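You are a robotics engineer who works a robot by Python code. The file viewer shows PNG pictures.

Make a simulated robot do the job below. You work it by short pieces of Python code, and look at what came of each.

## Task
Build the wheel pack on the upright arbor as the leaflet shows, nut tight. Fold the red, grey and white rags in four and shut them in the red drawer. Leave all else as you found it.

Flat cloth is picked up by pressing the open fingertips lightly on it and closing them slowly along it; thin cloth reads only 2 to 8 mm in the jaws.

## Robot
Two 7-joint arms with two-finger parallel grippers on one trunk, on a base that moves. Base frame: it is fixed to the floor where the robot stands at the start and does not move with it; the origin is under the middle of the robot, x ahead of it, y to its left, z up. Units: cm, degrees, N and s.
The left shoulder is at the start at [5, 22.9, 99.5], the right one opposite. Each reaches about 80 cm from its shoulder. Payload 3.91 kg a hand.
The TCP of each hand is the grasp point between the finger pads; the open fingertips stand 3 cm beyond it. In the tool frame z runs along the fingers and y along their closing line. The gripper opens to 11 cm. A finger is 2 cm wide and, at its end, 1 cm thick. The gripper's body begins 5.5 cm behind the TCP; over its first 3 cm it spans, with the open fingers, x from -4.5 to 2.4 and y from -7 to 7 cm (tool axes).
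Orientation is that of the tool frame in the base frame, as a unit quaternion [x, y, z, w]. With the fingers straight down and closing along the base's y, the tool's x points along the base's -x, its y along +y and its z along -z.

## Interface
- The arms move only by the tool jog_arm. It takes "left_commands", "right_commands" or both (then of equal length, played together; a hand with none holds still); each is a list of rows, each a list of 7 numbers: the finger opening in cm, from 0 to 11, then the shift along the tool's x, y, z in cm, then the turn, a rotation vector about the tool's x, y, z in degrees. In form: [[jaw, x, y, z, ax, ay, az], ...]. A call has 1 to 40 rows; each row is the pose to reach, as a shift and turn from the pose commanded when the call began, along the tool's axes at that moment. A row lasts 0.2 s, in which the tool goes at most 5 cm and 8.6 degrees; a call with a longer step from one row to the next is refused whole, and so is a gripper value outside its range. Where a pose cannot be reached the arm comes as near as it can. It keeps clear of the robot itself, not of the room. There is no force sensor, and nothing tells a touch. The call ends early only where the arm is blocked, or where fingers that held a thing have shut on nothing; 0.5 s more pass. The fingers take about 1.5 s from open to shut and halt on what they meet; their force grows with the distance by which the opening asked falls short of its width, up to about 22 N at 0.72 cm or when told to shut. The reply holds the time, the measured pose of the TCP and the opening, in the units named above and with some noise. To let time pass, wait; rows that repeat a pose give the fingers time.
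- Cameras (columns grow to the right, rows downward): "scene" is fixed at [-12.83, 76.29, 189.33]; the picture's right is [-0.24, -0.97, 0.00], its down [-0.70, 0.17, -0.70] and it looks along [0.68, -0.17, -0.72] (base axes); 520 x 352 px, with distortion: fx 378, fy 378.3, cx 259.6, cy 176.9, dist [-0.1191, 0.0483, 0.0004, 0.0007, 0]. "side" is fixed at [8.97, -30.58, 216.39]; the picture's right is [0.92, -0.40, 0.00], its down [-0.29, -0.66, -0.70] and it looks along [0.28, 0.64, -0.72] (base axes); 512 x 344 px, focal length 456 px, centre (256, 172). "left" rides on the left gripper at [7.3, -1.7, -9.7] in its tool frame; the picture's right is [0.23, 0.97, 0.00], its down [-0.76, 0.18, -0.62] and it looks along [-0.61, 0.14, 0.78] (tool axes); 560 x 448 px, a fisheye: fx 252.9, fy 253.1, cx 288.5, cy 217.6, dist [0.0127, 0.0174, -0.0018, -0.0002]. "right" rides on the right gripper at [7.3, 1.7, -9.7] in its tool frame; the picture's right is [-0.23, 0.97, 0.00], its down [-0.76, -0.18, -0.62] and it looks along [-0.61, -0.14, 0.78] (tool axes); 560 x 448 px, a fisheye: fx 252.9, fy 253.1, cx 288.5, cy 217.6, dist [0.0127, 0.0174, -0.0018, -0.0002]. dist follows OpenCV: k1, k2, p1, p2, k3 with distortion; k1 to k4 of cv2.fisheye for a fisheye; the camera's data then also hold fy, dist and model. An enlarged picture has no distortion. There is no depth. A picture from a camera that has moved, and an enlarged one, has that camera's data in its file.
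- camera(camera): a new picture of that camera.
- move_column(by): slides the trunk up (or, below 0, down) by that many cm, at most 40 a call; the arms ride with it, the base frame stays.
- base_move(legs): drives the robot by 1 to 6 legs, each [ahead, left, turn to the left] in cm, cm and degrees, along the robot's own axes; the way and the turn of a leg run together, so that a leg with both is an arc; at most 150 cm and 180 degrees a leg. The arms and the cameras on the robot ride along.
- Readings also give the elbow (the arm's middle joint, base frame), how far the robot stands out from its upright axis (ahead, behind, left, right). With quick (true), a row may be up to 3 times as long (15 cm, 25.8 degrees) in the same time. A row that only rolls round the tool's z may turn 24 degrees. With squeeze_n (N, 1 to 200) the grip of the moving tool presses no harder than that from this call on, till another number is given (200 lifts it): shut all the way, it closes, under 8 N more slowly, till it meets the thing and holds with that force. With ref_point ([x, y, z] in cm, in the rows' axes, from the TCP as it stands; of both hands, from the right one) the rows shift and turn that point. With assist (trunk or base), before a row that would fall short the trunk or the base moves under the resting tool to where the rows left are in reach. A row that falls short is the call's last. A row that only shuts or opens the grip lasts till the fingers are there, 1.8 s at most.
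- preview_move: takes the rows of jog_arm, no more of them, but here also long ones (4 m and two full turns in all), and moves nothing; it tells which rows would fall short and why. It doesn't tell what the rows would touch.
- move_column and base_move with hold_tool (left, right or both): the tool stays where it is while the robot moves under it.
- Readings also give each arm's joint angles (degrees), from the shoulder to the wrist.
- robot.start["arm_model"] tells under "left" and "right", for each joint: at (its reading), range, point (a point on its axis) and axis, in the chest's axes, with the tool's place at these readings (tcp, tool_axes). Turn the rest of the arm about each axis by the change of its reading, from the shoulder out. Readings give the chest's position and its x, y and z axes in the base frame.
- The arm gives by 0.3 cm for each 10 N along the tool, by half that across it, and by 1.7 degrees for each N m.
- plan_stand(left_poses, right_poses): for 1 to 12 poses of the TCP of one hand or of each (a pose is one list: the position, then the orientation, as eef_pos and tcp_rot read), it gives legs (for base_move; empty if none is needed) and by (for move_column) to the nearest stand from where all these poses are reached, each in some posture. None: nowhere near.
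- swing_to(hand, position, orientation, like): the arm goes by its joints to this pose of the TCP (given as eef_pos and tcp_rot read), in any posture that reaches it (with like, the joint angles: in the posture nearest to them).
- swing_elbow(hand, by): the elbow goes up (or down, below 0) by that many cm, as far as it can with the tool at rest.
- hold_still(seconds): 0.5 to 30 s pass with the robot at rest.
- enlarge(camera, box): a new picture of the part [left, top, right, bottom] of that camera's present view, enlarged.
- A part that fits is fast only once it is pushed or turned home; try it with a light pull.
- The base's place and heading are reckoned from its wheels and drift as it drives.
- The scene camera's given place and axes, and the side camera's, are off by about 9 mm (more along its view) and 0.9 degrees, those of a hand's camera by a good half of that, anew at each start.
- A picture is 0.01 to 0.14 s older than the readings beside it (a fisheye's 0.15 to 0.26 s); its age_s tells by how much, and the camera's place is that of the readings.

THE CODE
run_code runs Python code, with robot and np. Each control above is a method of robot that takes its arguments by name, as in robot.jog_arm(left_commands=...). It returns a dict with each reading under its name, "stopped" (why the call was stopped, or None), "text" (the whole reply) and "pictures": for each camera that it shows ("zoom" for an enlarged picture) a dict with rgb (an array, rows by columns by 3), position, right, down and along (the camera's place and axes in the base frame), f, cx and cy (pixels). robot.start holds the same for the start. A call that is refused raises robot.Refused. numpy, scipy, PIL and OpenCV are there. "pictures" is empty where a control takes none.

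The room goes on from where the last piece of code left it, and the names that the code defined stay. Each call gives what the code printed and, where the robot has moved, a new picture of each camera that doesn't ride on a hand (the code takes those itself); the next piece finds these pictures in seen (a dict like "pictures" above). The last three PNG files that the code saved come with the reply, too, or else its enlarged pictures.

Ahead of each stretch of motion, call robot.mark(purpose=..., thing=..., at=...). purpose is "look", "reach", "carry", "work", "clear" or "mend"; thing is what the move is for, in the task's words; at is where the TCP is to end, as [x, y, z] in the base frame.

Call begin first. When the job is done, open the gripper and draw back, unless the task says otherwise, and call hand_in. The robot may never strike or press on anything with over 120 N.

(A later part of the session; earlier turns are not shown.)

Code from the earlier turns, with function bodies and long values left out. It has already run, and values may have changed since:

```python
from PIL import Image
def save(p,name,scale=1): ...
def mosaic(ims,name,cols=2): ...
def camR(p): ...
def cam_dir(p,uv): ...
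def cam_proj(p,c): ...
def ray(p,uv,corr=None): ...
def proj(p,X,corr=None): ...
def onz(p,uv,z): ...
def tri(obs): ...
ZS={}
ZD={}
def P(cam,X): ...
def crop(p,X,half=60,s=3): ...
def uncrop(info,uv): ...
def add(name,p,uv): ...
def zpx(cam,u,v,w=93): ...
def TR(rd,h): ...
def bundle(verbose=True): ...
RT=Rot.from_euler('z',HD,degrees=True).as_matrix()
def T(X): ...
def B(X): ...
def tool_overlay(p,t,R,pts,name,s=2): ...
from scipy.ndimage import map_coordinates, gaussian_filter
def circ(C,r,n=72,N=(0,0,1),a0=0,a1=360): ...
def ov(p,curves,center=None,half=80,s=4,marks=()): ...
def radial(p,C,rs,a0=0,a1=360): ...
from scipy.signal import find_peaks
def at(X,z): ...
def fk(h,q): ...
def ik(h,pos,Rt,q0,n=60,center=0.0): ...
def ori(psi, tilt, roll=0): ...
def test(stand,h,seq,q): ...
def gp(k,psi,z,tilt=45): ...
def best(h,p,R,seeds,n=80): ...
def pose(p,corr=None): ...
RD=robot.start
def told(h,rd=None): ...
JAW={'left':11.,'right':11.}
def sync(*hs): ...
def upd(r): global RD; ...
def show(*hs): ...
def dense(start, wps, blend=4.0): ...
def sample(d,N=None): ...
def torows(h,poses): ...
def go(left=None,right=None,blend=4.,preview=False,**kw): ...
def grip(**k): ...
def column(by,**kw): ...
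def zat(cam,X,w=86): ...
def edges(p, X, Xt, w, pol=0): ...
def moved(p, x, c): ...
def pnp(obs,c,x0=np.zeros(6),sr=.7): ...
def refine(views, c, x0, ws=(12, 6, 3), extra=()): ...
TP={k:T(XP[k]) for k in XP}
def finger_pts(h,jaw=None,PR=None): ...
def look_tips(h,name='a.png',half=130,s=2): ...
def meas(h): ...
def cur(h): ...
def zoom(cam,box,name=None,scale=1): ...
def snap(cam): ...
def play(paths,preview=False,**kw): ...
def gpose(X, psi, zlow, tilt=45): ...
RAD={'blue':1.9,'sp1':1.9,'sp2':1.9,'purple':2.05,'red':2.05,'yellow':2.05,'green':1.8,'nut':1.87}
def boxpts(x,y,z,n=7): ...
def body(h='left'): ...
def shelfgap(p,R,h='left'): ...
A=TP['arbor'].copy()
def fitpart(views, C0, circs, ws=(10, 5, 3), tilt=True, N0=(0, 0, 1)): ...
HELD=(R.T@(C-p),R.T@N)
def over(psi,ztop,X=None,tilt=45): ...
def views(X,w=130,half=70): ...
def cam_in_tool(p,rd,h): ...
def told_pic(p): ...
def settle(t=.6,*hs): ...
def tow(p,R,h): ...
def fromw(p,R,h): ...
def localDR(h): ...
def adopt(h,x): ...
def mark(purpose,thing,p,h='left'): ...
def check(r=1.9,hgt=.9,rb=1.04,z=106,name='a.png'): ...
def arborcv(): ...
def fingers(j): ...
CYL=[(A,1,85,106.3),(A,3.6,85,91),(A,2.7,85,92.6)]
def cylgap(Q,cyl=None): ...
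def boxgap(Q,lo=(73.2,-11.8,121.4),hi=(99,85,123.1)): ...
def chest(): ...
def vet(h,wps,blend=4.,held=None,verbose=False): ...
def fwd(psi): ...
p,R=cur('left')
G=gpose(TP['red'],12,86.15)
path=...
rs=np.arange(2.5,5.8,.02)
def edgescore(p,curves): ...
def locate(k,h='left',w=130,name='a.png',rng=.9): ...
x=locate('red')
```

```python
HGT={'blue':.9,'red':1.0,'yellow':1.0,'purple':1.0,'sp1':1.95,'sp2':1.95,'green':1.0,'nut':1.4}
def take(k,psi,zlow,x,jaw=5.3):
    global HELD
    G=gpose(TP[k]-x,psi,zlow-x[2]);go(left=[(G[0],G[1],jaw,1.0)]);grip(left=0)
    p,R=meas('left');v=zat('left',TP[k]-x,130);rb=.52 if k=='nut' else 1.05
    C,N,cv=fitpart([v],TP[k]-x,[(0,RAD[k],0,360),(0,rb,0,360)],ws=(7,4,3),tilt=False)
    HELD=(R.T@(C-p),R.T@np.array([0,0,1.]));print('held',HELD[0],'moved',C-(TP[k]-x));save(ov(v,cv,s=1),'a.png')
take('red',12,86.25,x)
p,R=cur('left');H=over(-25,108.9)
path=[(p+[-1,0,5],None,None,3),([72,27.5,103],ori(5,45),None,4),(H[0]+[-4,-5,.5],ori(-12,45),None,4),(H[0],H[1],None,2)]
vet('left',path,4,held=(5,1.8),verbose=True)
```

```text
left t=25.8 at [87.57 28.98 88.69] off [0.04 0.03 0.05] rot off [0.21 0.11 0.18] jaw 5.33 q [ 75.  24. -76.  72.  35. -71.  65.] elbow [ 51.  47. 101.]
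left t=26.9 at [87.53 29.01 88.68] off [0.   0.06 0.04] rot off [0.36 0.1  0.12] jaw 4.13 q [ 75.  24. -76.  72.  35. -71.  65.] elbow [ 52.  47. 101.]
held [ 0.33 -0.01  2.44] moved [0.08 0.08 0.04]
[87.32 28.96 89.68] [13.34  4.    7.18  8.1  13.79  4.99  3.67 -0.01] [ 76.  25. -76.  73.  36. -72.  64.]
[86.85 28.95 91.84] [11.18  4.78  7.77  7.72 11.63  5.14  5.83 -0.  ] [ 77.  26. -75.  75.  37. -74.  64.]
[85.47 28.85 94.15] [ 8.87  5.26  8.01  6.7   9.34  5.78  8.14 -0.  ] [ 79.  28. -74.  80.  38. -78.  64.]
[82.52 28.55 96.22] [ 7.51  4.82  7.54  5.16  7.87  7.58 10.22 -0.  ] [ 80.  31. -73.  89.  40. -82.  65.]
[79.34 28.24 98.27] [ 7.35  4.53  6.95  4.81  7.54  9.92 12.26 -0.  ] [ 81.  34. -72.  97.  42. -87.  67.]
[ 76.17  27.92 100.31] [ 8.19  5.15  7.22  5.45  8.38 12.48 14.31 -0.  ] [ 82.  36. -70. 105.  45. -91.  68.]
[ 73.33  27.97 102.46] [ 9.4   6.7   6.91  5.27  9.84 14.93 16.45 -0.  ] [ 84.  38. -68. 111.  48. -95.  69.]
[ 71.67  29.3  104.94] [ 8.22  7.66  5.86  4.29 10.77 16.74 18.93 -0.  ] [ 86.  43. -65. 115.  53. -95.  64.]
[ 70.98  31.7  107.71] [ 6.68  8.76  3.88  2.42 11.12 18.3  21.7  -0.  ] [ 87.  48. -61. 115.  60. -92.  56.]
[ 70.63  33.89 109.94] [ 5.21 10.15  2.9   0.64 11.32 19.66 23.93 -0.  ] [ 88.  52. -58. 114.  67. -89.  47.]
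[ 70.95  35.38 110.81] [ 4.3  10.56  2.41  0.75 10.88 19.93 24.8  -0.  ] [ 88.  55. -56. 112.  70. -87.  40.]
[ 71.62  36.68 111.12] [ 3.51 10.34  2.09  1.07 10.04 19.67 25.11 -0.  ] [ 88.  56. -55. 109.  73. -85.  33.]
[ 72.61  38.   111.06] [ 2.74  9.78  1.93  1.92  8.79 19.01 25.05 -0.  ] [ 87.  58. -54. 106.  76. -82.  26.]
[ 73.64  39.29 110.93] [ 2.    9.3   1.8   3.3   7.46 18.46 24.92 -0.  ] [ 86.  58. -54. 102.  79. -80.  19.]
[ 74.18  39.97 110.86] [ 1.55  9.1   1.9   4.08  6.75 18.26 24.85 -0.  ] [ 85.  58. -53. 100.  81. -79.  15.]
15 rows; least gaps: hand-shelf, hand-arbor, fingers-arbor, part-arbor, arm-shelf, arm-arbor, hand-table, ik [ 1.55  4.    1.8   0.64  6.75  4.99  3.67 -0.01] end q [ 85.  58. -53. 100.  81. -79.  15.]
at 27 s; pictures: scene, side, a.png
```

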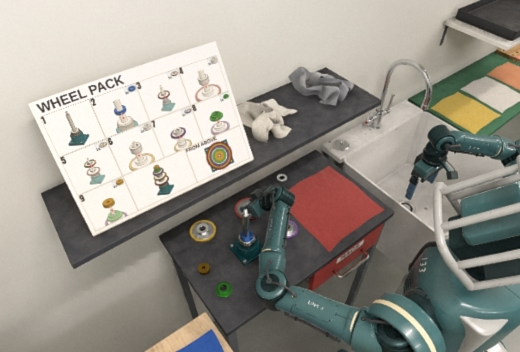

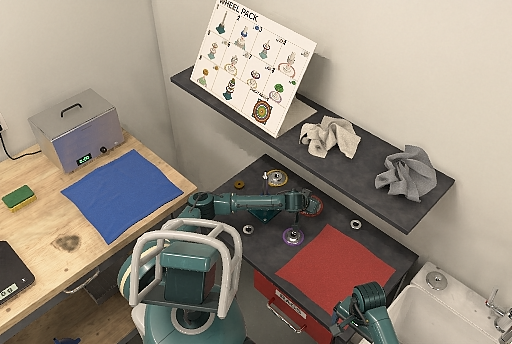

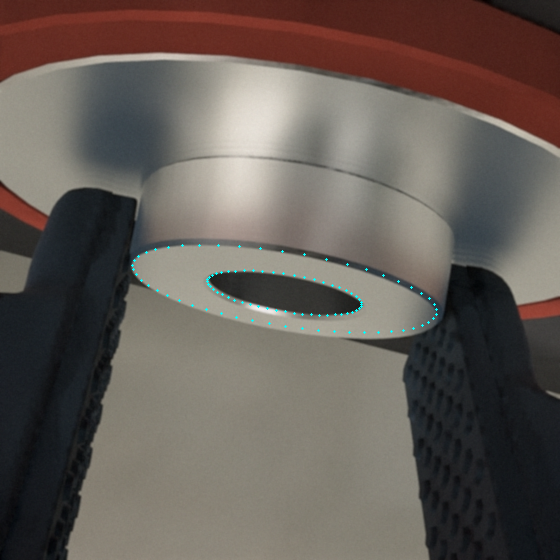

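```python
H=over(-25,108.8)
path=[(p+[-1,0,5],None,None,3),([72,27,104],ori(5,45),None,4),(H[0]+[-4,-8.5,.6],ori(-10,45),None,4),(H[0],H[1],None,2.5)]
g=vet('left',path,3,held=(5,1.8));assert g[3]>1
mark('carry','red wheel',over(-25,95.3)[0])
go(left=path,blend=3)
def wheelcheck(rr,z=106.5,ztop=None):
    va=zat('left',at(A,z),190);vb=zat('side',at(A,z));vc=zat('scene',at(A,z))
    p,R=meas('left');Ch=p+R@HELD[0];N=R@HELD[1]
    C,N2,cv=fitpart([vb,vc],Ch-1.15*N,[(0,rr,0,360)],ws=(6,4,2),tilt=False)
    print('model - arbor',Ch-A,'lean',N[:2]*57.3,' rim fit - arbor',C+[0,0,1.15]-A)
    cv=[circ(Ch,2.05,N=N),circ(Ch,1.05,N=N),circ(Ch-1.15*N,rr,N=N),circ(Ch-1.8*N,rr,N=N)]+arborcv()
    mosaic([ov(va,cv,s=1).repeat(1,0),ov(vb,cv,at(A,z+1),112,3),ov(vc,cv,at(A,z+1),112,3)],'a.png',3);return va,vb,vc
va,vb,vc=wheelcheck(4.98)
```

```text
14 rows; least gaps: hand-shelf, hand-arbor, fingers-arbor, part-arbor, arm-shelf, arm-arbor, hand-table, ik [ 1.62  4.02  1.7   1.07  6.74  4.99  3.75 -0.01] end q [ 85.  58. -53. 100.  80. -80.  15.]
left t=30.7 at [ 74.22  39.91 110.68] off [ 0.04 -0.05 -0.08] rot off [ 0.2  -0.13  0.22] jaw 4.13 q [ 84.  58. -51. 100.  80. -80.  15.] elbow [ 41.  61. 107.]
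model - arbor [ 0.05 -0.04  2.44] lean [0.02 0.14]  rim fit - arbor [-0.09  0.12  2.68]
at 31 s; pictures: scene, side
```

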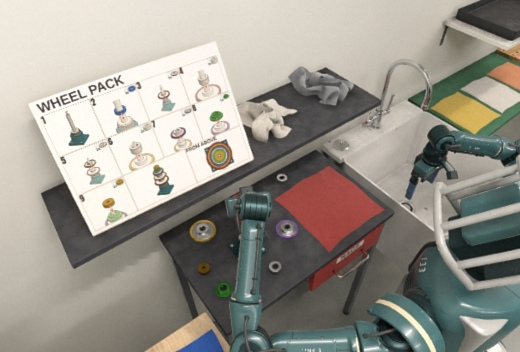

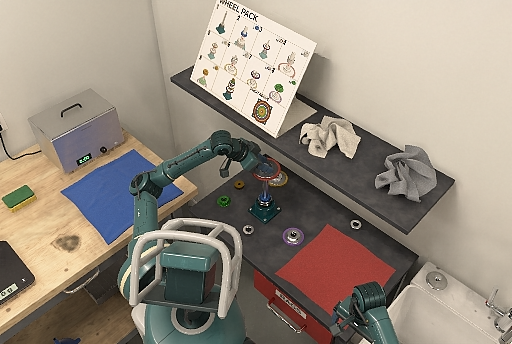

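```python
p,R=meas('left');Ch=p+R@HELD[0];N=R@HELD[1];rr=4.98
cv=[circ(Ch,2.05,N=N),circ(Ch,1.05,N=N),circ(Ch-1.15*N,rr,N=N),circ(Ch-1.8*N,rr,N=N)]+arborcv()
save(ov(va,cv,s=2),'b.png');save(ov(vb,cv,at(A,107),112,4),'c.png')
```

```text
at 31 s; pictures: b.png, c.png
```

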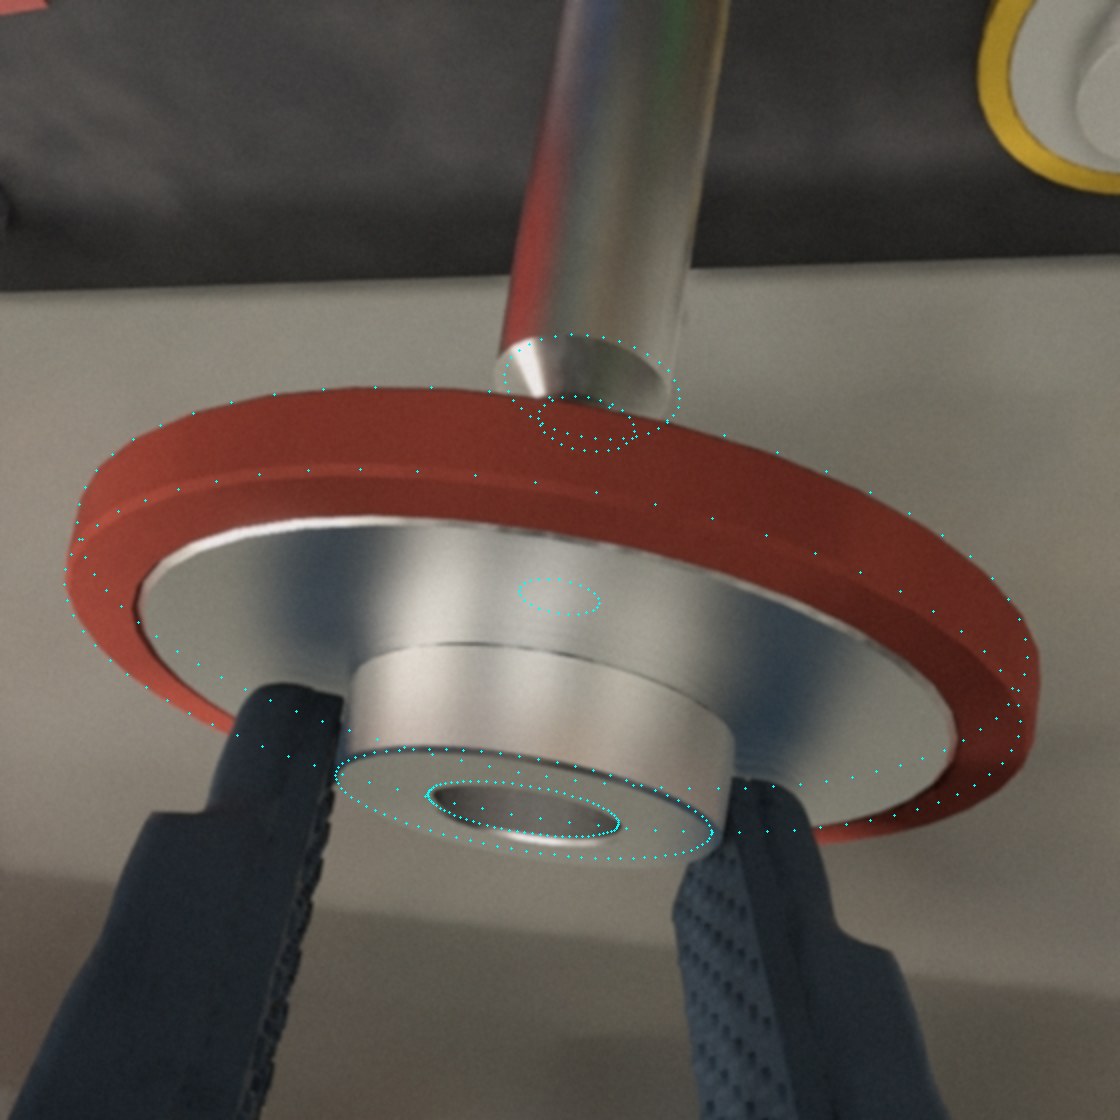

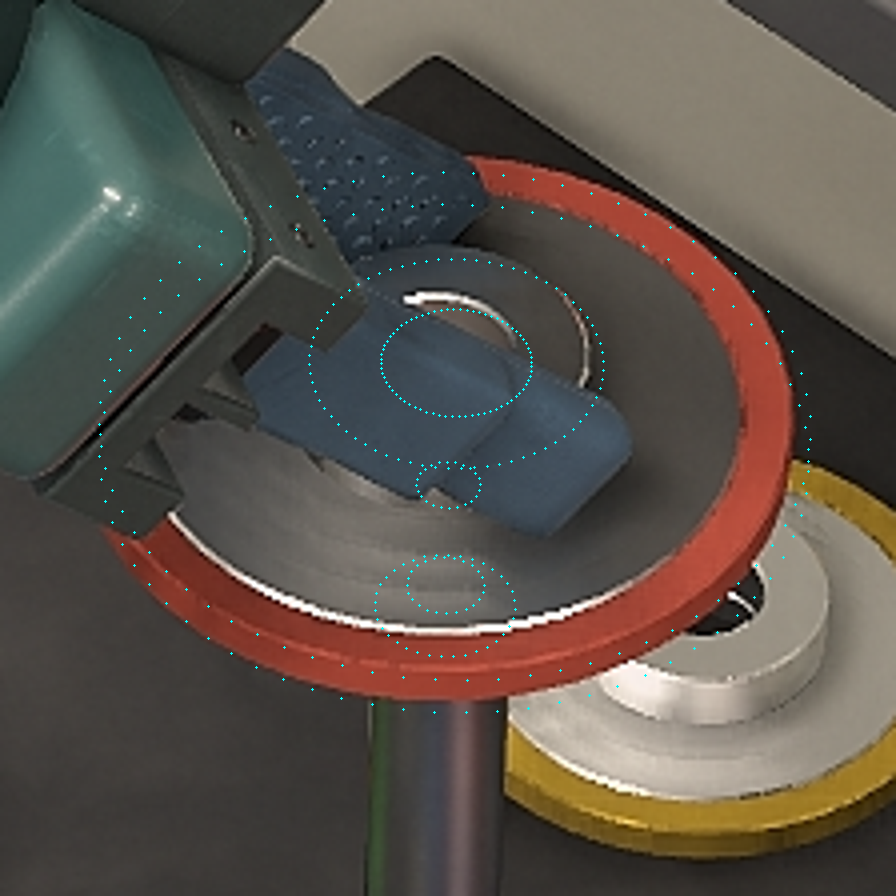

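```python
NP=[0]
def out(im,scale=1):
    NP[0]+=1
    if isinstance(im,list): mosaic(im,'p%d.png'%NP[0],2 if len(im)!=3 else 3)
    else: save(im,'p%d.png'%NP[0],scale)
def slide(hgt,seat,d=(0,0),psi=-25):
    X=A+np.r_[d,0];ztop=seat+hgt
    wp=[(*over(psi,104.7+hgt,X),None,1.0),(*over(psi,103.2+hgt,X),None,.5)]
    if ztop+.8<103.2+hgt-1: wp.append((*over(psi,ztop+.8,X),None,1.8))
    wp.append((*over(psi,ztop-.12,X),None,.5))
    ok=go(left=wp,blend=.3);p,R=meas('left');print('top at',(p+R@HELD[0])[2],'expected',ztop);return ok
slide(1.8,93.48,(0,-.1))
out([zat('left',at(A,94),190),zat('side',at(A,95))])
```

```text
left t=33.6 at [74.24 39.92 97.19] off [0.06 0.05 0.07] rot off [ 0.03 -0.21 -0.08] jaw 4.13 q [ 65.  64. -55. 108.  71. -61.  17.] elbow [ 37.  63. 103.]
top at 95.23654958316558 expected 95.28
at 34 s; pictures: scene, side, p1.png
```

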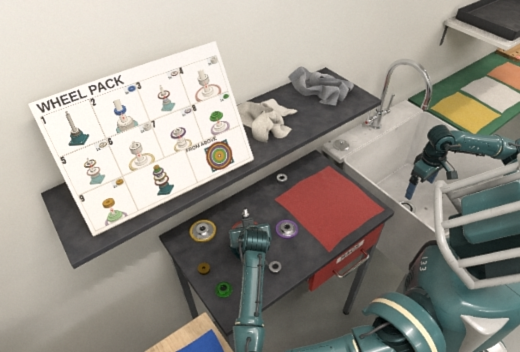

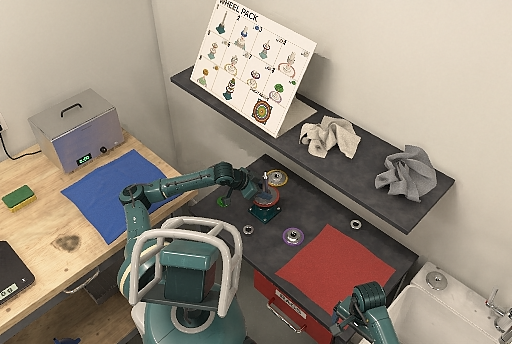

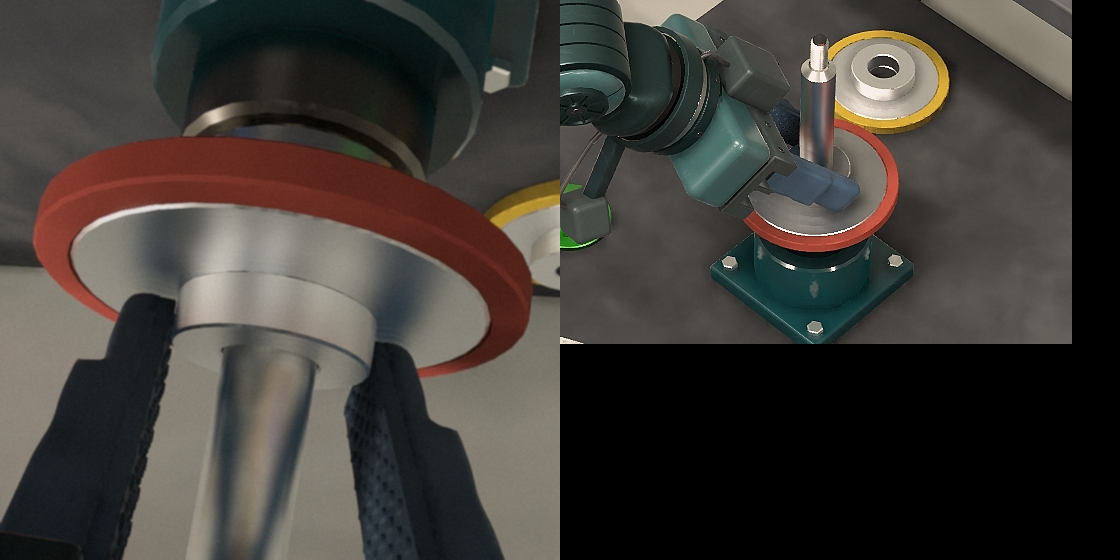

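```python
CYL.append((A,5,93.4,94.3));CYL.append((A,2.15,94.3,95.3))
p,R=cur('left');mark('clear','red wheel',p-5*fwd(-25)+[0,0,1.5])
grip(left=5.8)
G=gpose(TP['sp1'],-28,85.65)
path=[(p-4*fwd(-25)+[0,0,1.3],None,6.5,2.5),(G[0]+[0,0.5,8],G[1],6.5,3.5),(G[0]+[0,0,1.7],None,6.5,2)]
g=vet('left',path,2.5)
mark('reach','spacer',G[0]);go(left=path,blend=2.5)
x=locate('sp1',name='l1.png')
```

```text
left t=34.4 at [74.08 39.86 97.11] off [-0.11 -0.01 -0.01] rot off [ 0.12 -0.25 -0.04] jaw 5.81 q [ 64.  64. -55. 108.  70. -61.  17.] elbow [ 37.  63. 103.]
9 rows; least gaps: hand-shelf, hand-arbor, fingers-arbor, part-arbor, arm-shelf, arm-arbor, hand-table, ik [11.27  2.92  0.33 99.   11.55 11.12  4.17 -0.02] end q [ 51.  79. -60. 131.  57. -48.  33.]
left t=36.6 at [63.01 37.39 90.15] off [-0.06 -0.01 -0.03] rot off [-0.03 -0.07 -0.11] jaw 6.55 q [ 49.  79. -58. 132.  57. -48.  32.] elbow [ 30.  66. 104.]
seen at [64.42 36.94 86.82] hand offset [-0.1 -0.2  0.4]
at 37 s; pictures: scene, side, l1.png
```

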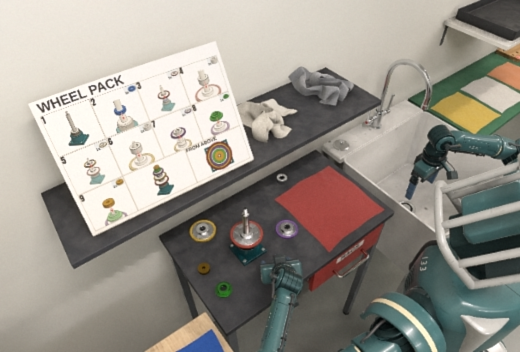

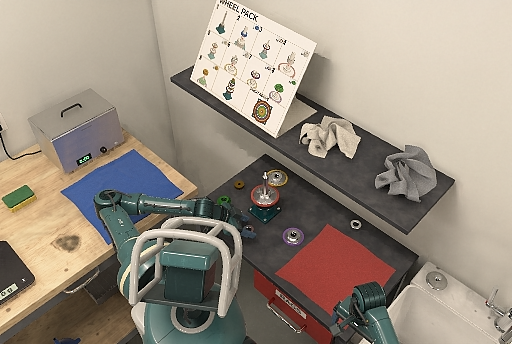

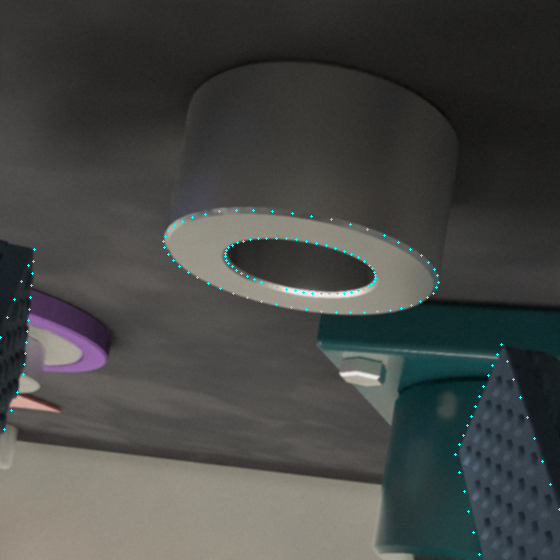

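```python
take('sp1',-28,85.65,x,5.2)
out(Image.open('a.png').convert('RGB').__array__())
p,R=cur('left');H=over(-25,106.95+1.95)
path=[(p+[0,0,6],None,None,3),(H[0]+[-7,-1,.3],H[1],None,4),(H[0],H[1],None,2)]
g=vet('left',path,3,held=(1.9,1.95));assert g[3]>.5 and g[0]>1
mark('carry','spacer',over(-25,97.2)[0]);go(left=path,blend=3)
def check(r=1.9,hgt=.9,rb=1.04,z=106):
    va=zat('left',at(A,z),130);vb=zat('side',at(A,z))
    p,R=meas('left');Ch=p+R@HELD[0];N=R@HELD[1]
    cv=[circ(Ch,r,N=N),circ(Ch,rb,N=N),circ(Ch-N*hgt,r,N=N)]+arborcv()
    out([ov(va,cv,at(A,z),200,2),ov(vb,cv,at(A,z),80,5)]);print('part - arbor',Ch-A,'lean',N[:2]*57.3);return va,vb
va,vb=check(1.9,1.95,z=106.3)
```

```text
left t=37.6 at [63.13 37.51 88.06] off [-0.04 -0.09 -0.01] rot off [ 0.01 -0.08 -0.21] jaw 5.21 q [ 47.  78. -59. 130.  53. -46.  33.] elbow [ 30.  66. 104.]
left t=38.3 at [63.12 37.49 88.06] off [-0.05 -0.11 -0.01] rot off [ 0.1  -0.13 -0.17] jaw 3.58 q [ 47.  78. -59. 130.  53. -46.  33.] elbow [ 30.  66. 104.]
held [-0.29  0.11  2.04] moved [ 0.21 -0.12  0.01]
Traceback (most recent call last):
  File "code40", line 3, in <module>
    out(Image.open('a.png').convert('RGB').__array__())
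        ^^^^^^^^^^^^^^^^^^^^^^^^^^^^^^^^^^^^^^^^^^^^
AttributeError: 'Image' object has no attribute '__array__'
at 38 s; pictures: scene, side, a.png
```

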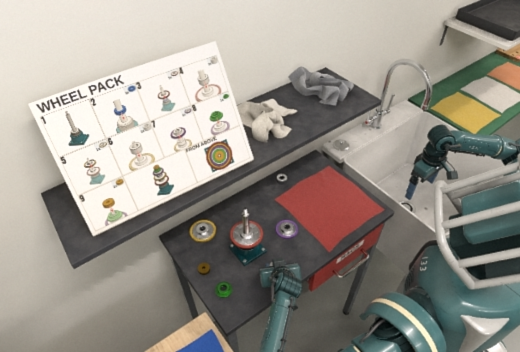

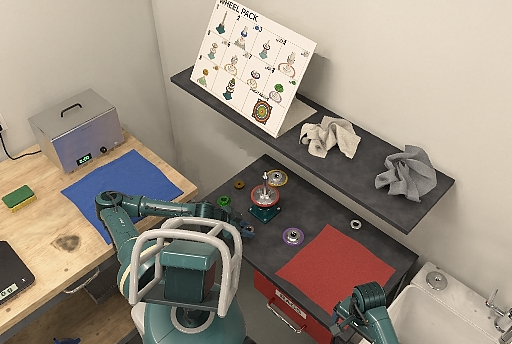

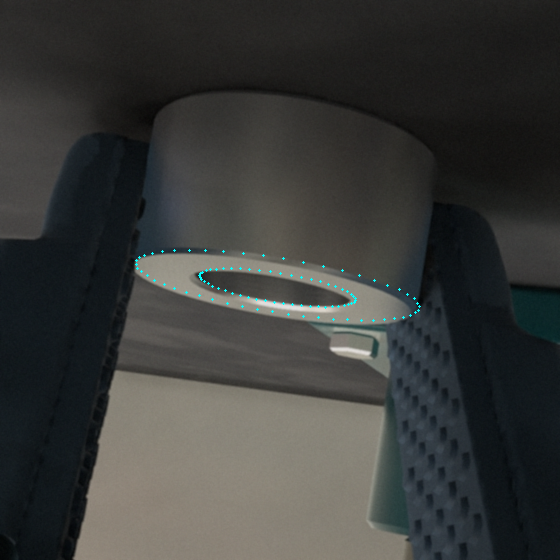

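```python
def setheld(X):
    global HELD
    p,R=meas('left');c=R.T@(X-p);c[1]=0.02;HELD=(c,R.T@np.array([0,0,1.]));print('held',c)
setheld(TP['sp1']-x)
p,R=cur('left');H=over(-25,106.95+1.95)
path=[(p+[0,0,6],None,None,3),(H[0]+[-7,-1,.3],H[1],None,4),(H[0],H[1],None,2)]
g=vet('left',path,3,held=(1.9,1.95));assert g[3]>.5 and g[0]>1
mark('carry','spacer',over(-25,97.2)[0]);go(left=path,blend=3)
def check(r=1.9,hgt=.9,rb=1.04,z=106):
    va=zat('left',at(A,z),130);vb=zat('side',at(A,z))
    p,R=meas('left');Ch=p+R@HELD[0];N=R@HELD[1]
    cv=[circ(Ch,r,N=N),circ(Ch,rb,N=N),circ(Ch-N*hgt,r,N=N)]+arborcv()
    out([ov(va,cv,at(A,z),200,2),ov(vb,cv,at(A,z),80,5)]);print('part - arbor',Ch-A,'lean',N[:2]*57.3);return va,vb
va,vb=check(1.9,1.95,z=106.6)
```

```text
held [-0.11  0.02  1.88]
12 rows; least gaps: hand-shelf, hand-arbor, fingers-arbor, part-arbor, arm-shelf, arm-arbor, hand-table, ik [ 2.02  7.38  1.17  0.69  6.63 16.82  3.15 -0.  ] end q [ 80.  57. -48. 101.  78. -81.  15.]
left t=41.1 at [ 74.25  39.78 110.07] off [-0.   -0.12 -0.08] rot off [0.2  0.27 0.02] jaw 3.58 q [ 80.  57. -48. 101.  78. -81.  15.] elbow [ 41.  61. 107.]
part - arbor [-0.01 -0.11  2.54] lean [ 0.4  -0.09]
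at 41 s; pictures: scene, side, p2.png
```

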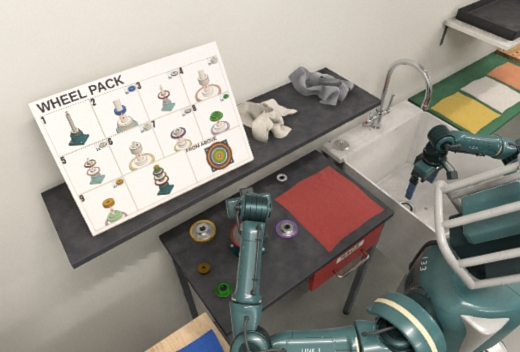

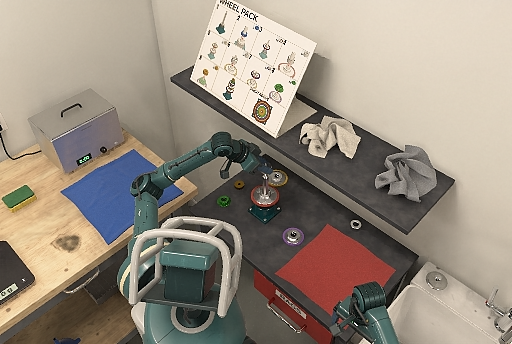

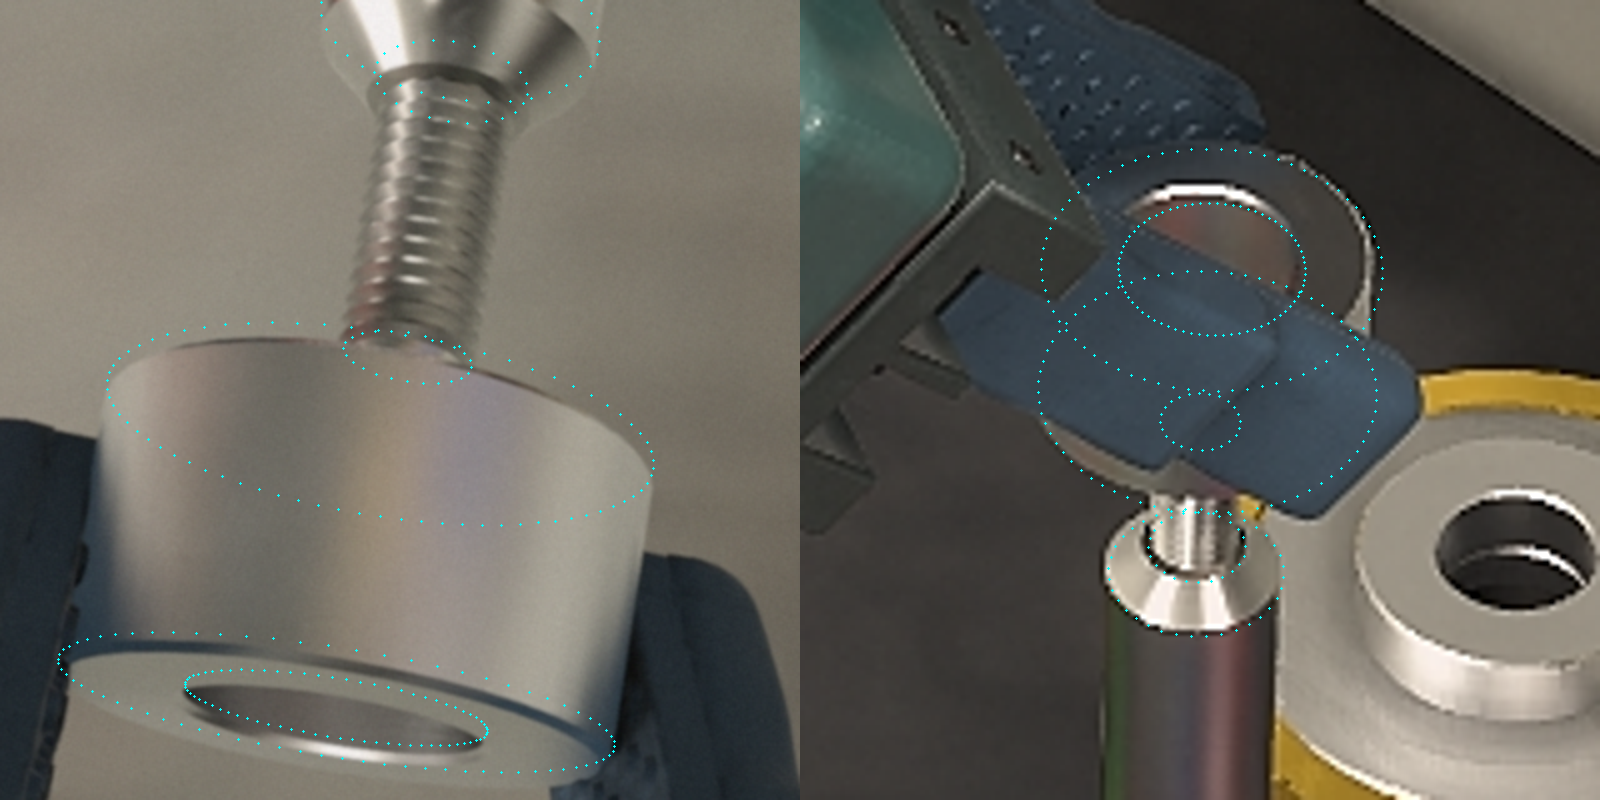

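```python
slide(1.88,95.24,(0,.05))
out([zat('left',at(A,96),150),zat('side',at(A,97))])
```

```text
left t=44.1 at [74.21 39.96 98.44] off [-0.04  0.02  0.19] rot off [-0.15 -0.13  0.08] jaw 3.58 q [ 64.  63. -52. 108.  71. -63.  17.] elbow [ 37.  63. 103.]
top at 97.19881935332754 expected 97.11999999999999
at 44 s; pictures: scene, side, p3.png
```

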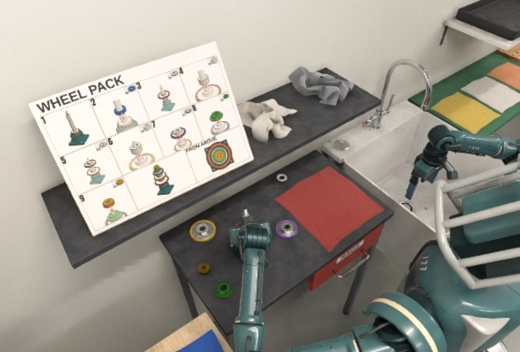

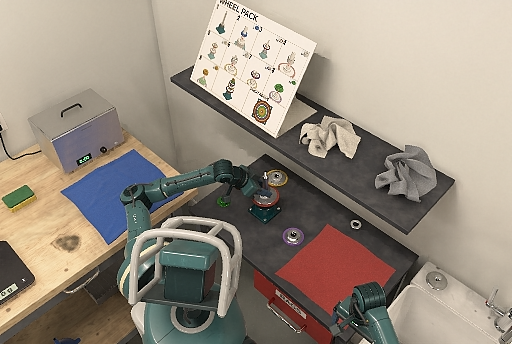

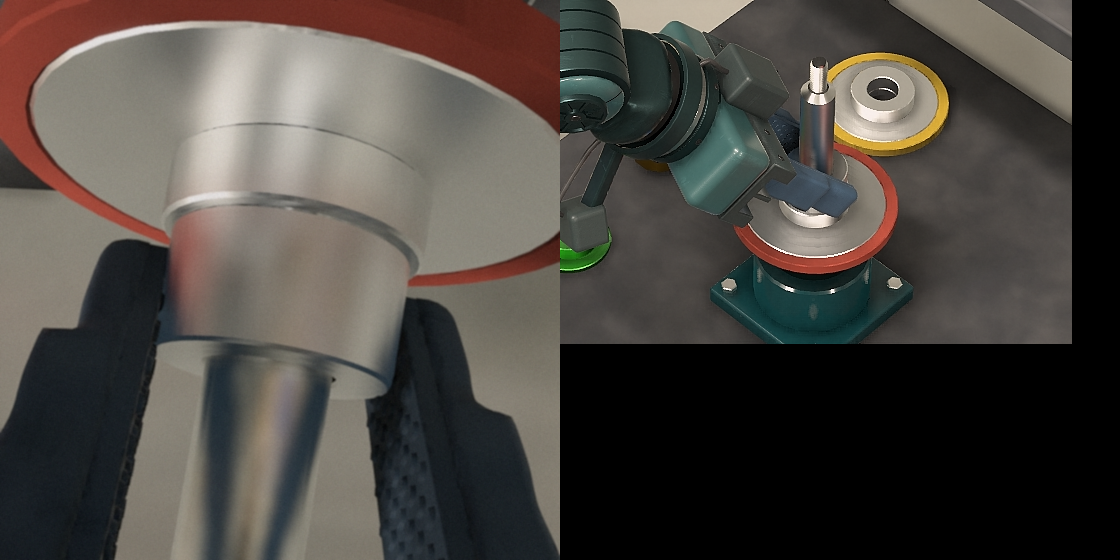

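```python
CYL.append((A,1.9,95.3,97.2))
p,R=cur('left');G=gpose(TP['yellow'],-32,86.25)
path=[(p-5*fwd(-25)+[0,0,1.0],None,6.5,2.5),([71,51.5,98],ori(-30,45),7,4),(G[0]+[0,0,5]-4*fwd(-32)+[0,1,0],G[1],7,4),(G[0]+[0,0,1.3],None,7,2)]
mark('clear','spacer',path[0][0]);grip(left=5.4)
g=vet('left',path,3);assert min(g[:7])>.3 and g[1]>1.5
mark('reach','yellow wheel',G[0]);go(left=path,blend=3)
x=locate('yellow',name='l2.png')
```

```text
left t=44.7 at [74.19 39.9  98.26] off [-0.06 -0.05  0.01] rot off [0.16 0.18 0.02] jaw 5.38 q [ 64.  63. -52. 108.  71. -64.  17.] elbow [ 38.  63. 103.]
13 rows; least gaps: hand-shelf, hand-arbor, fingers-arbor, part-arbor, arm-shelf, arm-arbor, hand-table, ik [ 8.2   2.97  0.91 99.    8.61  9.61  4.37 -0.  ] end q [ 69.  40. -52.  48.  87. -58. -36.]
left t=47.8 at [89.23 47.8  90.38] off [-0.06 -0.07  0.  ] rot off [ 0.23  0.15 -0.02] jaw 6.98 q [ 70.  40. -53.  49.  87. -58. -35.] elbow [ 47.  55. 101.]
seen at [90.69 47.01 86.72] hand offset [-0.2   0.1   0.39]
at 48 s; pictures: scene, side, l2.png
```

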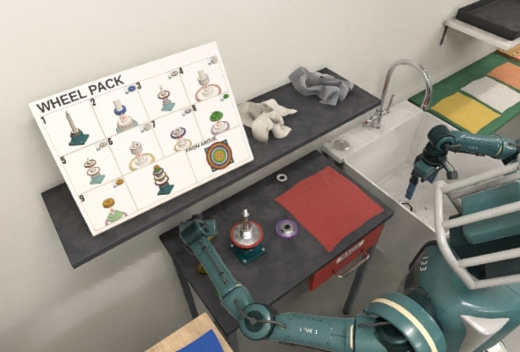

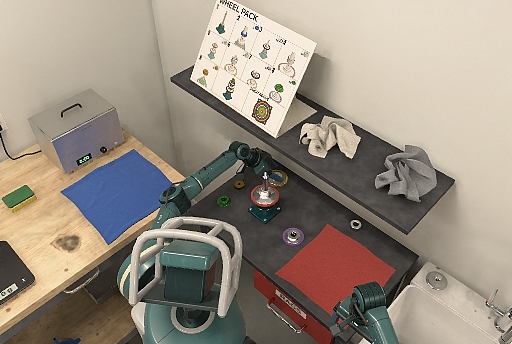

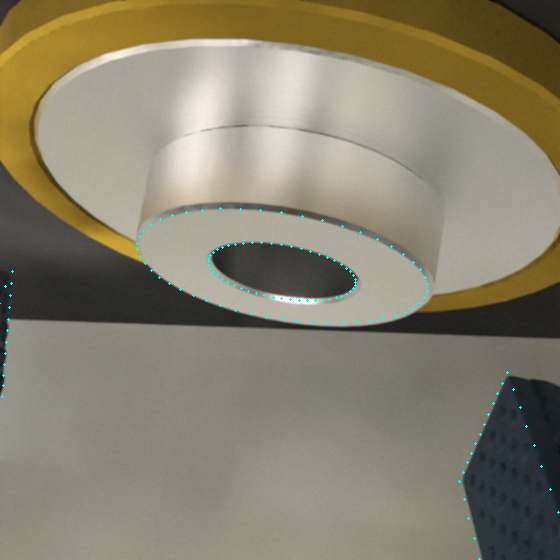

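```python
def take(k,psi,zlow,x,jaw=5.3):
    G=gpose(TP[k]-x,psi,zlow-x[2]);go(left=[(G[0],G[1],jaw,1.0)]);grip(left=0);setheld(TP[k]-x)
    assert abs(RD['left_opening']-2*RAD[k])<.4
take('yellow',-32,86.25,x,5.6)
p,R=cur('left');H=over(-25,108.8)
path=[(p+[-.5,1,5.5],None,None,3),([75,53,103.5],ori(-28,45),None,4),(H[0]+[-4,8.5,.6],ori(-25,45),None,4),(H[0],H[1],None,2.5)]
g=vet('left',path,3,held=(4.4,1.8));assert g[3]>1 and g[0]>1.2 and g[1]>1.5
mark('carry','yellow wheel',over(-25,99)[0]);go(left=path,blend=3)
def wheelcheck(rr,z=106.5):
    va=zat('left',at(A,z),190);vb=zat('side',at(A,z))
    p,R=meas('left');Ch=p+R@HELD[0];N=R@HELD[1]
    print('model - arbor',Ch-A,'lean',N[:2]*57.3)
    cv=[circ(Ch,2.05,N=N),circ(Ch,1.05,N=N),circ(Ch-1.15*N,rr,N=N),circ(Ch-1.8*N,rr,N=N)]+arborcv()
    out([ov(va,cv,(280,280),225,2),ov(vb,cv,at(A,z+.5),112,4)])
wheelcheck(4.4)
```

```text
left t=49.3 at [89.44 47.75 88.71] off [-0.05 -0.02  0.02] rot off [ 0.23  0.15 -0.02] jaw 5.57 q [ 68.  39. -53.  47.  87. -56. -37.] elbow [ 47.  55. 100.]
left t=50.3 at [89.43 47.75 88.71] off [-0.06 -0.01  0.02] rot off [ 0.26 -0.03  0.02] jaw 4.1 q [ 68.  39. -53.  47.  87. -56. -37.] elbow [ 47.  55. 100.]
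held [0.38 0.02 2.44]
15 rows; least gaps: hand-shelf, hand-arbor, fingers-arbor, part-arbor, arm-shelf, arm-arbor, hand-table, ik [ 1.59  3.67  1.78  0.97  4.72  9.27  3.73 -0.01] end q [ 82.  58. -50. 100.  79. -80.  15.]
Traceback (most recent call last):
  File "code44", line 8, in <module>
    g=vet('left',path,3,held=(4.4,1.8));assert g[3]>1 and g[0]>1.2 and g[1]>1.5
                                               ^^^^^^^^^^^^^^^^^^^^^^^^^^^^^^^^
AssertionError
at 50 s; pictures: scene, side
```

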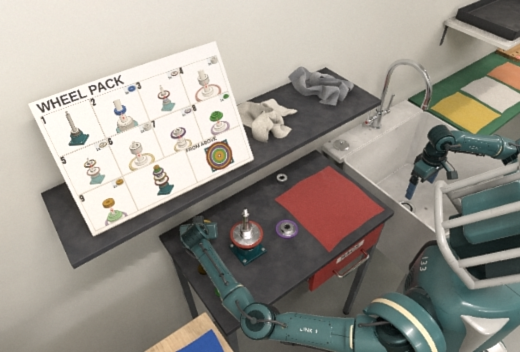

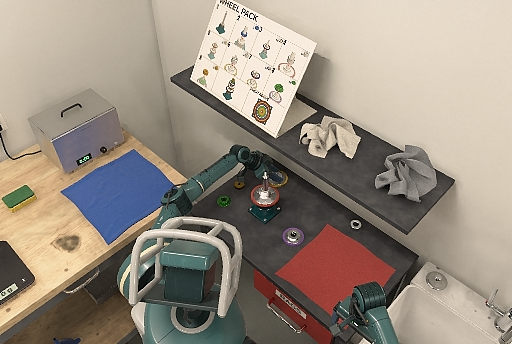

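```python
mark('carry','yellow wheel',over(-25,99)[0]);go(left=path,blend=3)
def wheelcheck(rr,z=106.5):
    va=zat('left',at(A,z),190);vb=zat('side',at(A,z))
    p,R=meas('left');Ch=p+R@HELD[0];N=R@HELD[1]
    print('model - arbor',Ch-A,'lean',N[:2]*57.3)
    cv=[circ(Ch,2.05,N=N),circ(Ch,1.05,N=N),circ(Ch-1.15*N,rr,N=N),circ(Ch-1.8*N,rr,N=N)]+arborcv()
    out([ov(va,cv,(280,280),200,2),ov(vb,cv,at(A,z+.5),100,4)])
wheelcheck(4.4)
```

```text
left t=53.7 at [ 74.18  39.99 110.81] off [-0.02  0.07  0.02] rot off [ 0.14  0.02 -0.08] jaw 4.1 q [ 83.  58. -51. 100.  80. -80.  15.] elbow [ 41.  62. 108.]
model - arbor [-0.02  0.07  2.54] lean [0.02 0.12]
at 54 s; pictures: scene, side, p4.png
```

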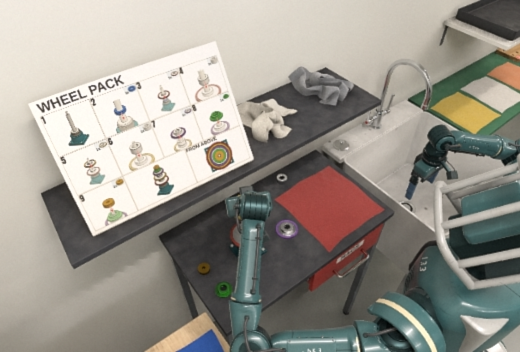

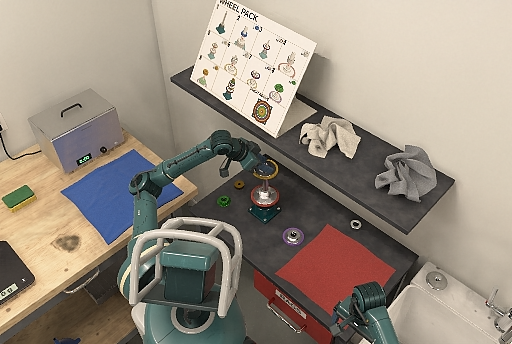

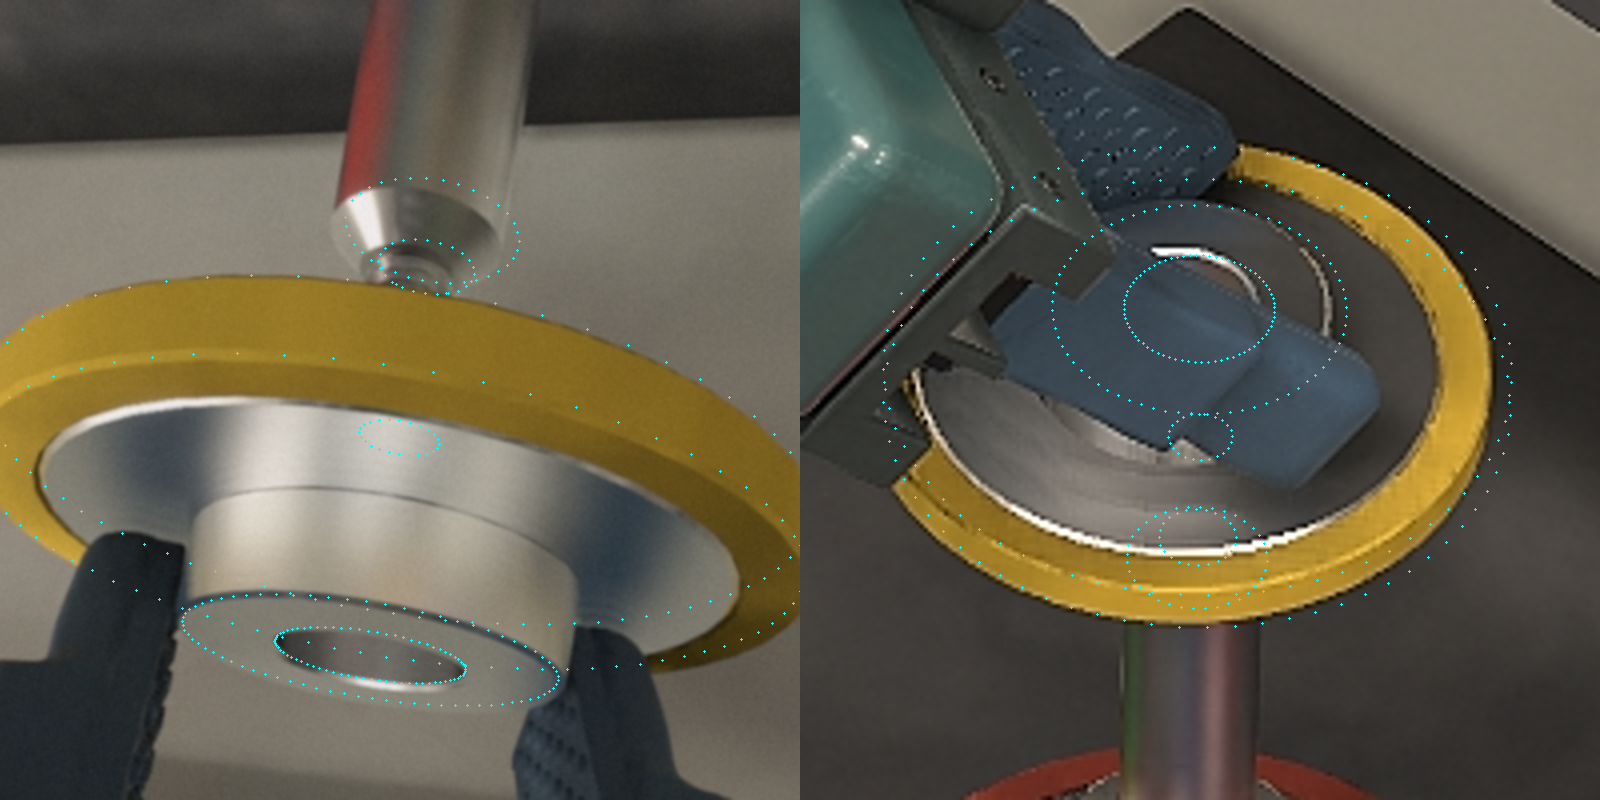

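```python
slide(1.78,97.2,(.08,-.2))
out([zat('left',at(A,97.5),190),zat('side',at(A,98))])
```

```text
left t=56.2 at [ 74.38  39.81 100.99] off [0.1  0.09 0.14] rot off [ 0.28 -0.16  0.  ] jaw 4.1 q [ 70.  63. -54. 107.  73. -67.  17.] elbow [ 38.  63. 104.]
top at 99.00264875725973 expected 98.98
at 56 s; pictures: scene, side, p5.png
```

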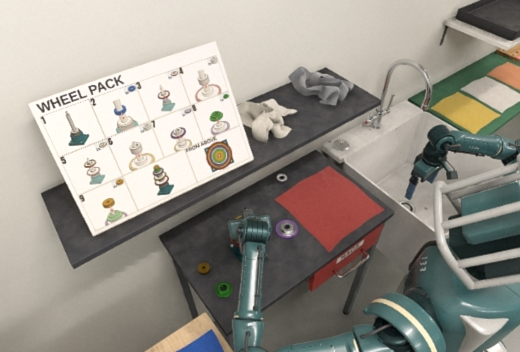

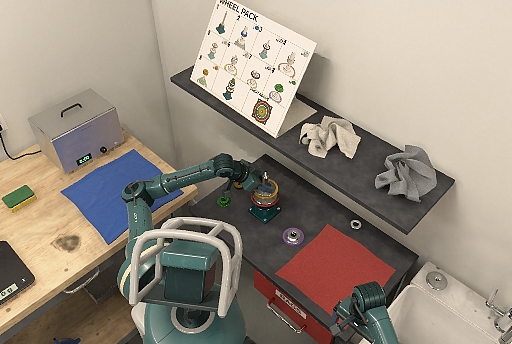

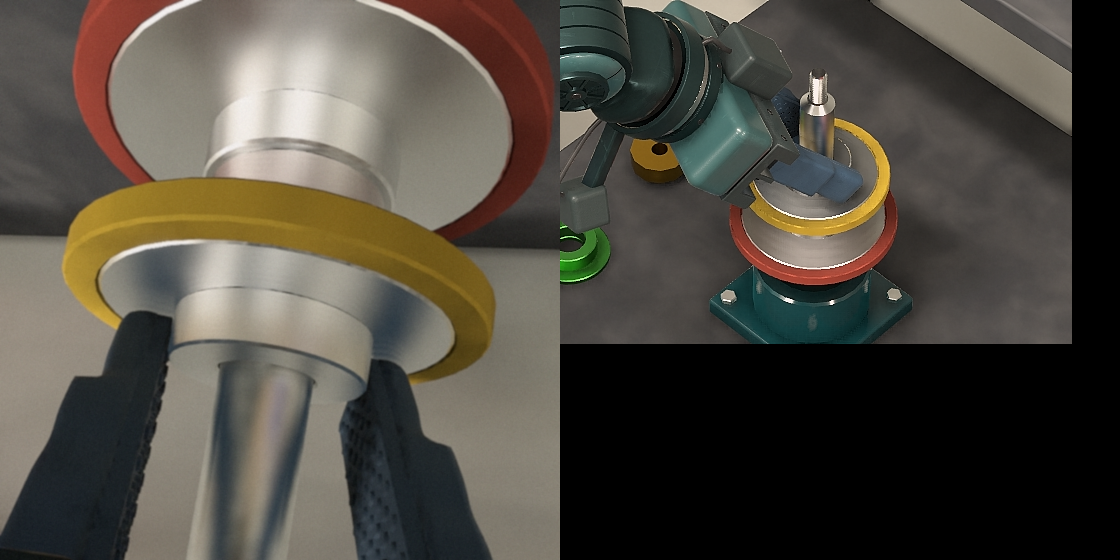

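```python
CYL.append((A,4.4,97.2,98));CYL.append((A,2.15,98,99))
p,R=cur('left');G=gpose(TP['sp2'],-20,85.65)
path=[(p-5.5*fwd(-25)+[0,0,1.3],None,6.5,2.5),([70,28,100],ori(-20,45),6.5,4),(G[0]+[0,0,5]-4*fwd(-20),G[1],6.5,4),(G[0]+[0,0,1.5],None,6.5,2)]
JAW['left']=5.8;g=vet('left',path,3);JAW['left']=0;assert g[1]>1.5 and g[5]>3 and g[7]>-.1
mark('clear','yellow wheel',path[0][0]);grip(left=5.8)
mark('reach','second spacer',G[0]);go(left=path,blend=3)
x=locate('sp2',name='l3.png')
```

```text
17 rows; least gaps: hand-shelf, hand-arbor, fingers-arbor, part-arbor, arm-shelf, arm-arbor, hand-table, ik [ 8.24  3.56  0.05 99.    8.5   8.11  3.97 -0.  ] end q [ 77.   1. -68.  43.  47. -52.  25.]
left t=56.8 at [ 74.16  39.76 100.97] off [-0.12  0.04  0.12] rot off [-0.14  0.03 -0.07] jaw 5.78 q [ 70.  63. -54. 107.  74. -67.  17.] elbow [ 38.  63. 104.]
left t=60.7 at [91.18 11.62 89.98] off [-0.    0.08  0.  ] rot off [-0.02  0.21 -0.09] jaw 6.48 q [ 76.   1. -68.  43.  48. -52.  25.] elbow [ 54.  35. 102.]
seen at [92.86 11.11 86.9 ] hand offset [-0.35 -0.05  0.36]
at 61 s; pictures: scene, side, l3.png
```

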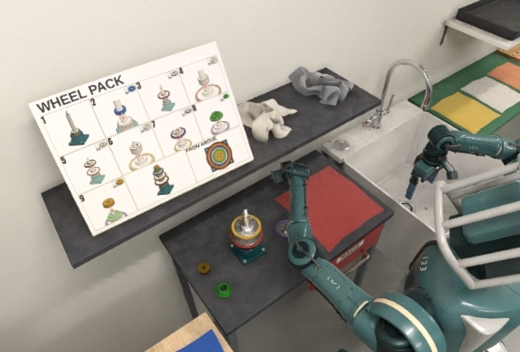

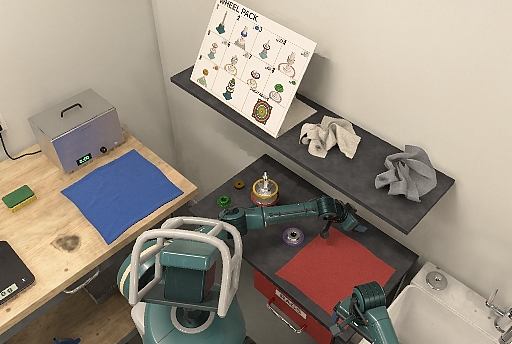

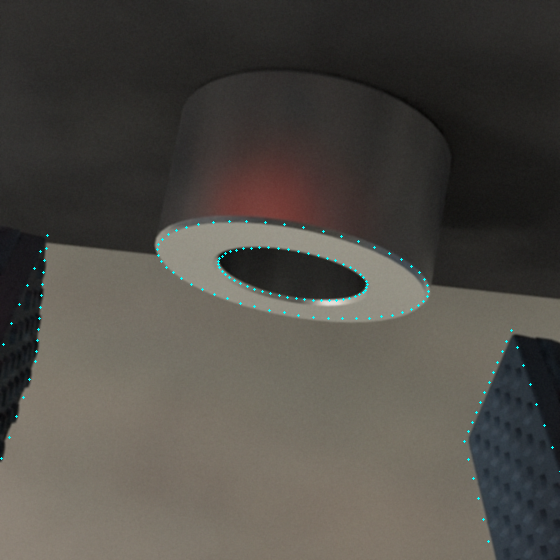

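```python
x=x+.13*fwd(-20)
take('sp2',-20,85.65,x,5.2)
p,R=cur('left');H=over(-25,106.95+1.9)
path=[(p+[-1,0,5],None,None,3),([73,26,104],ori(-22,45),None,4),(H[0]+[-3.5,-5,.4],H[1],None,4),(H[0],H[1],None,2)]
g=vet('left',path,3,held=(1.9,1.9));assert g[3]>.5 and g[0]>1.2 and g[1]>1.5 and g[2]>.8
mark('carry','second spacer',over(-25,101)[0]);go(left=path,blend=3)
va,vb=check(1.9,1.9,z=106.6)
```

```text
left t=61.7 at [91.42 11.69 88.11] off [ 0.02  0.06 -0.01] rot off [ 0.08  0.17 -0.04] jaw 5.16 q [ 75.  -0. -68.  40.  47. -50.  24.] elbow [ 54.  34. 101.]
left t=62.2 at [91.42 11.68 88.13] off [0.01 0.04 0.01] rot off [ 0.02  0.19 -0.19] jaw 3.67 q [ 75.  -0. -68.  40.  47. -50.  24.] elbow [ 54.  34. 101.]
held [-0.14  0.02  1.88]
16 rows; least gaps: hand-shelf, hand-arbor, fingers-arbor, part-arbor, arm-shelf, arm-arbor, hand-table, ik [ 2.07  5.84  1.02  0.72  5.68  8.3   3.2  -0.02] end q [ 80.  57. -48. 101.  78. -80.  15.]
left t=66.0 at [ 74.16  39.91 110.04] off [-0.07  0.   -0.04] rot off [ 0.02 -0.16  0.28] jaw 3.67 q [ 80.  58. -48. 102.  78. -80.  15.] elbow [ 41.  61. 107.]
part - arbor [-0.06  0.01  2.54] lean [-0.35  0.01]
at 66 s; pictures: scene, side, p6.png
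```

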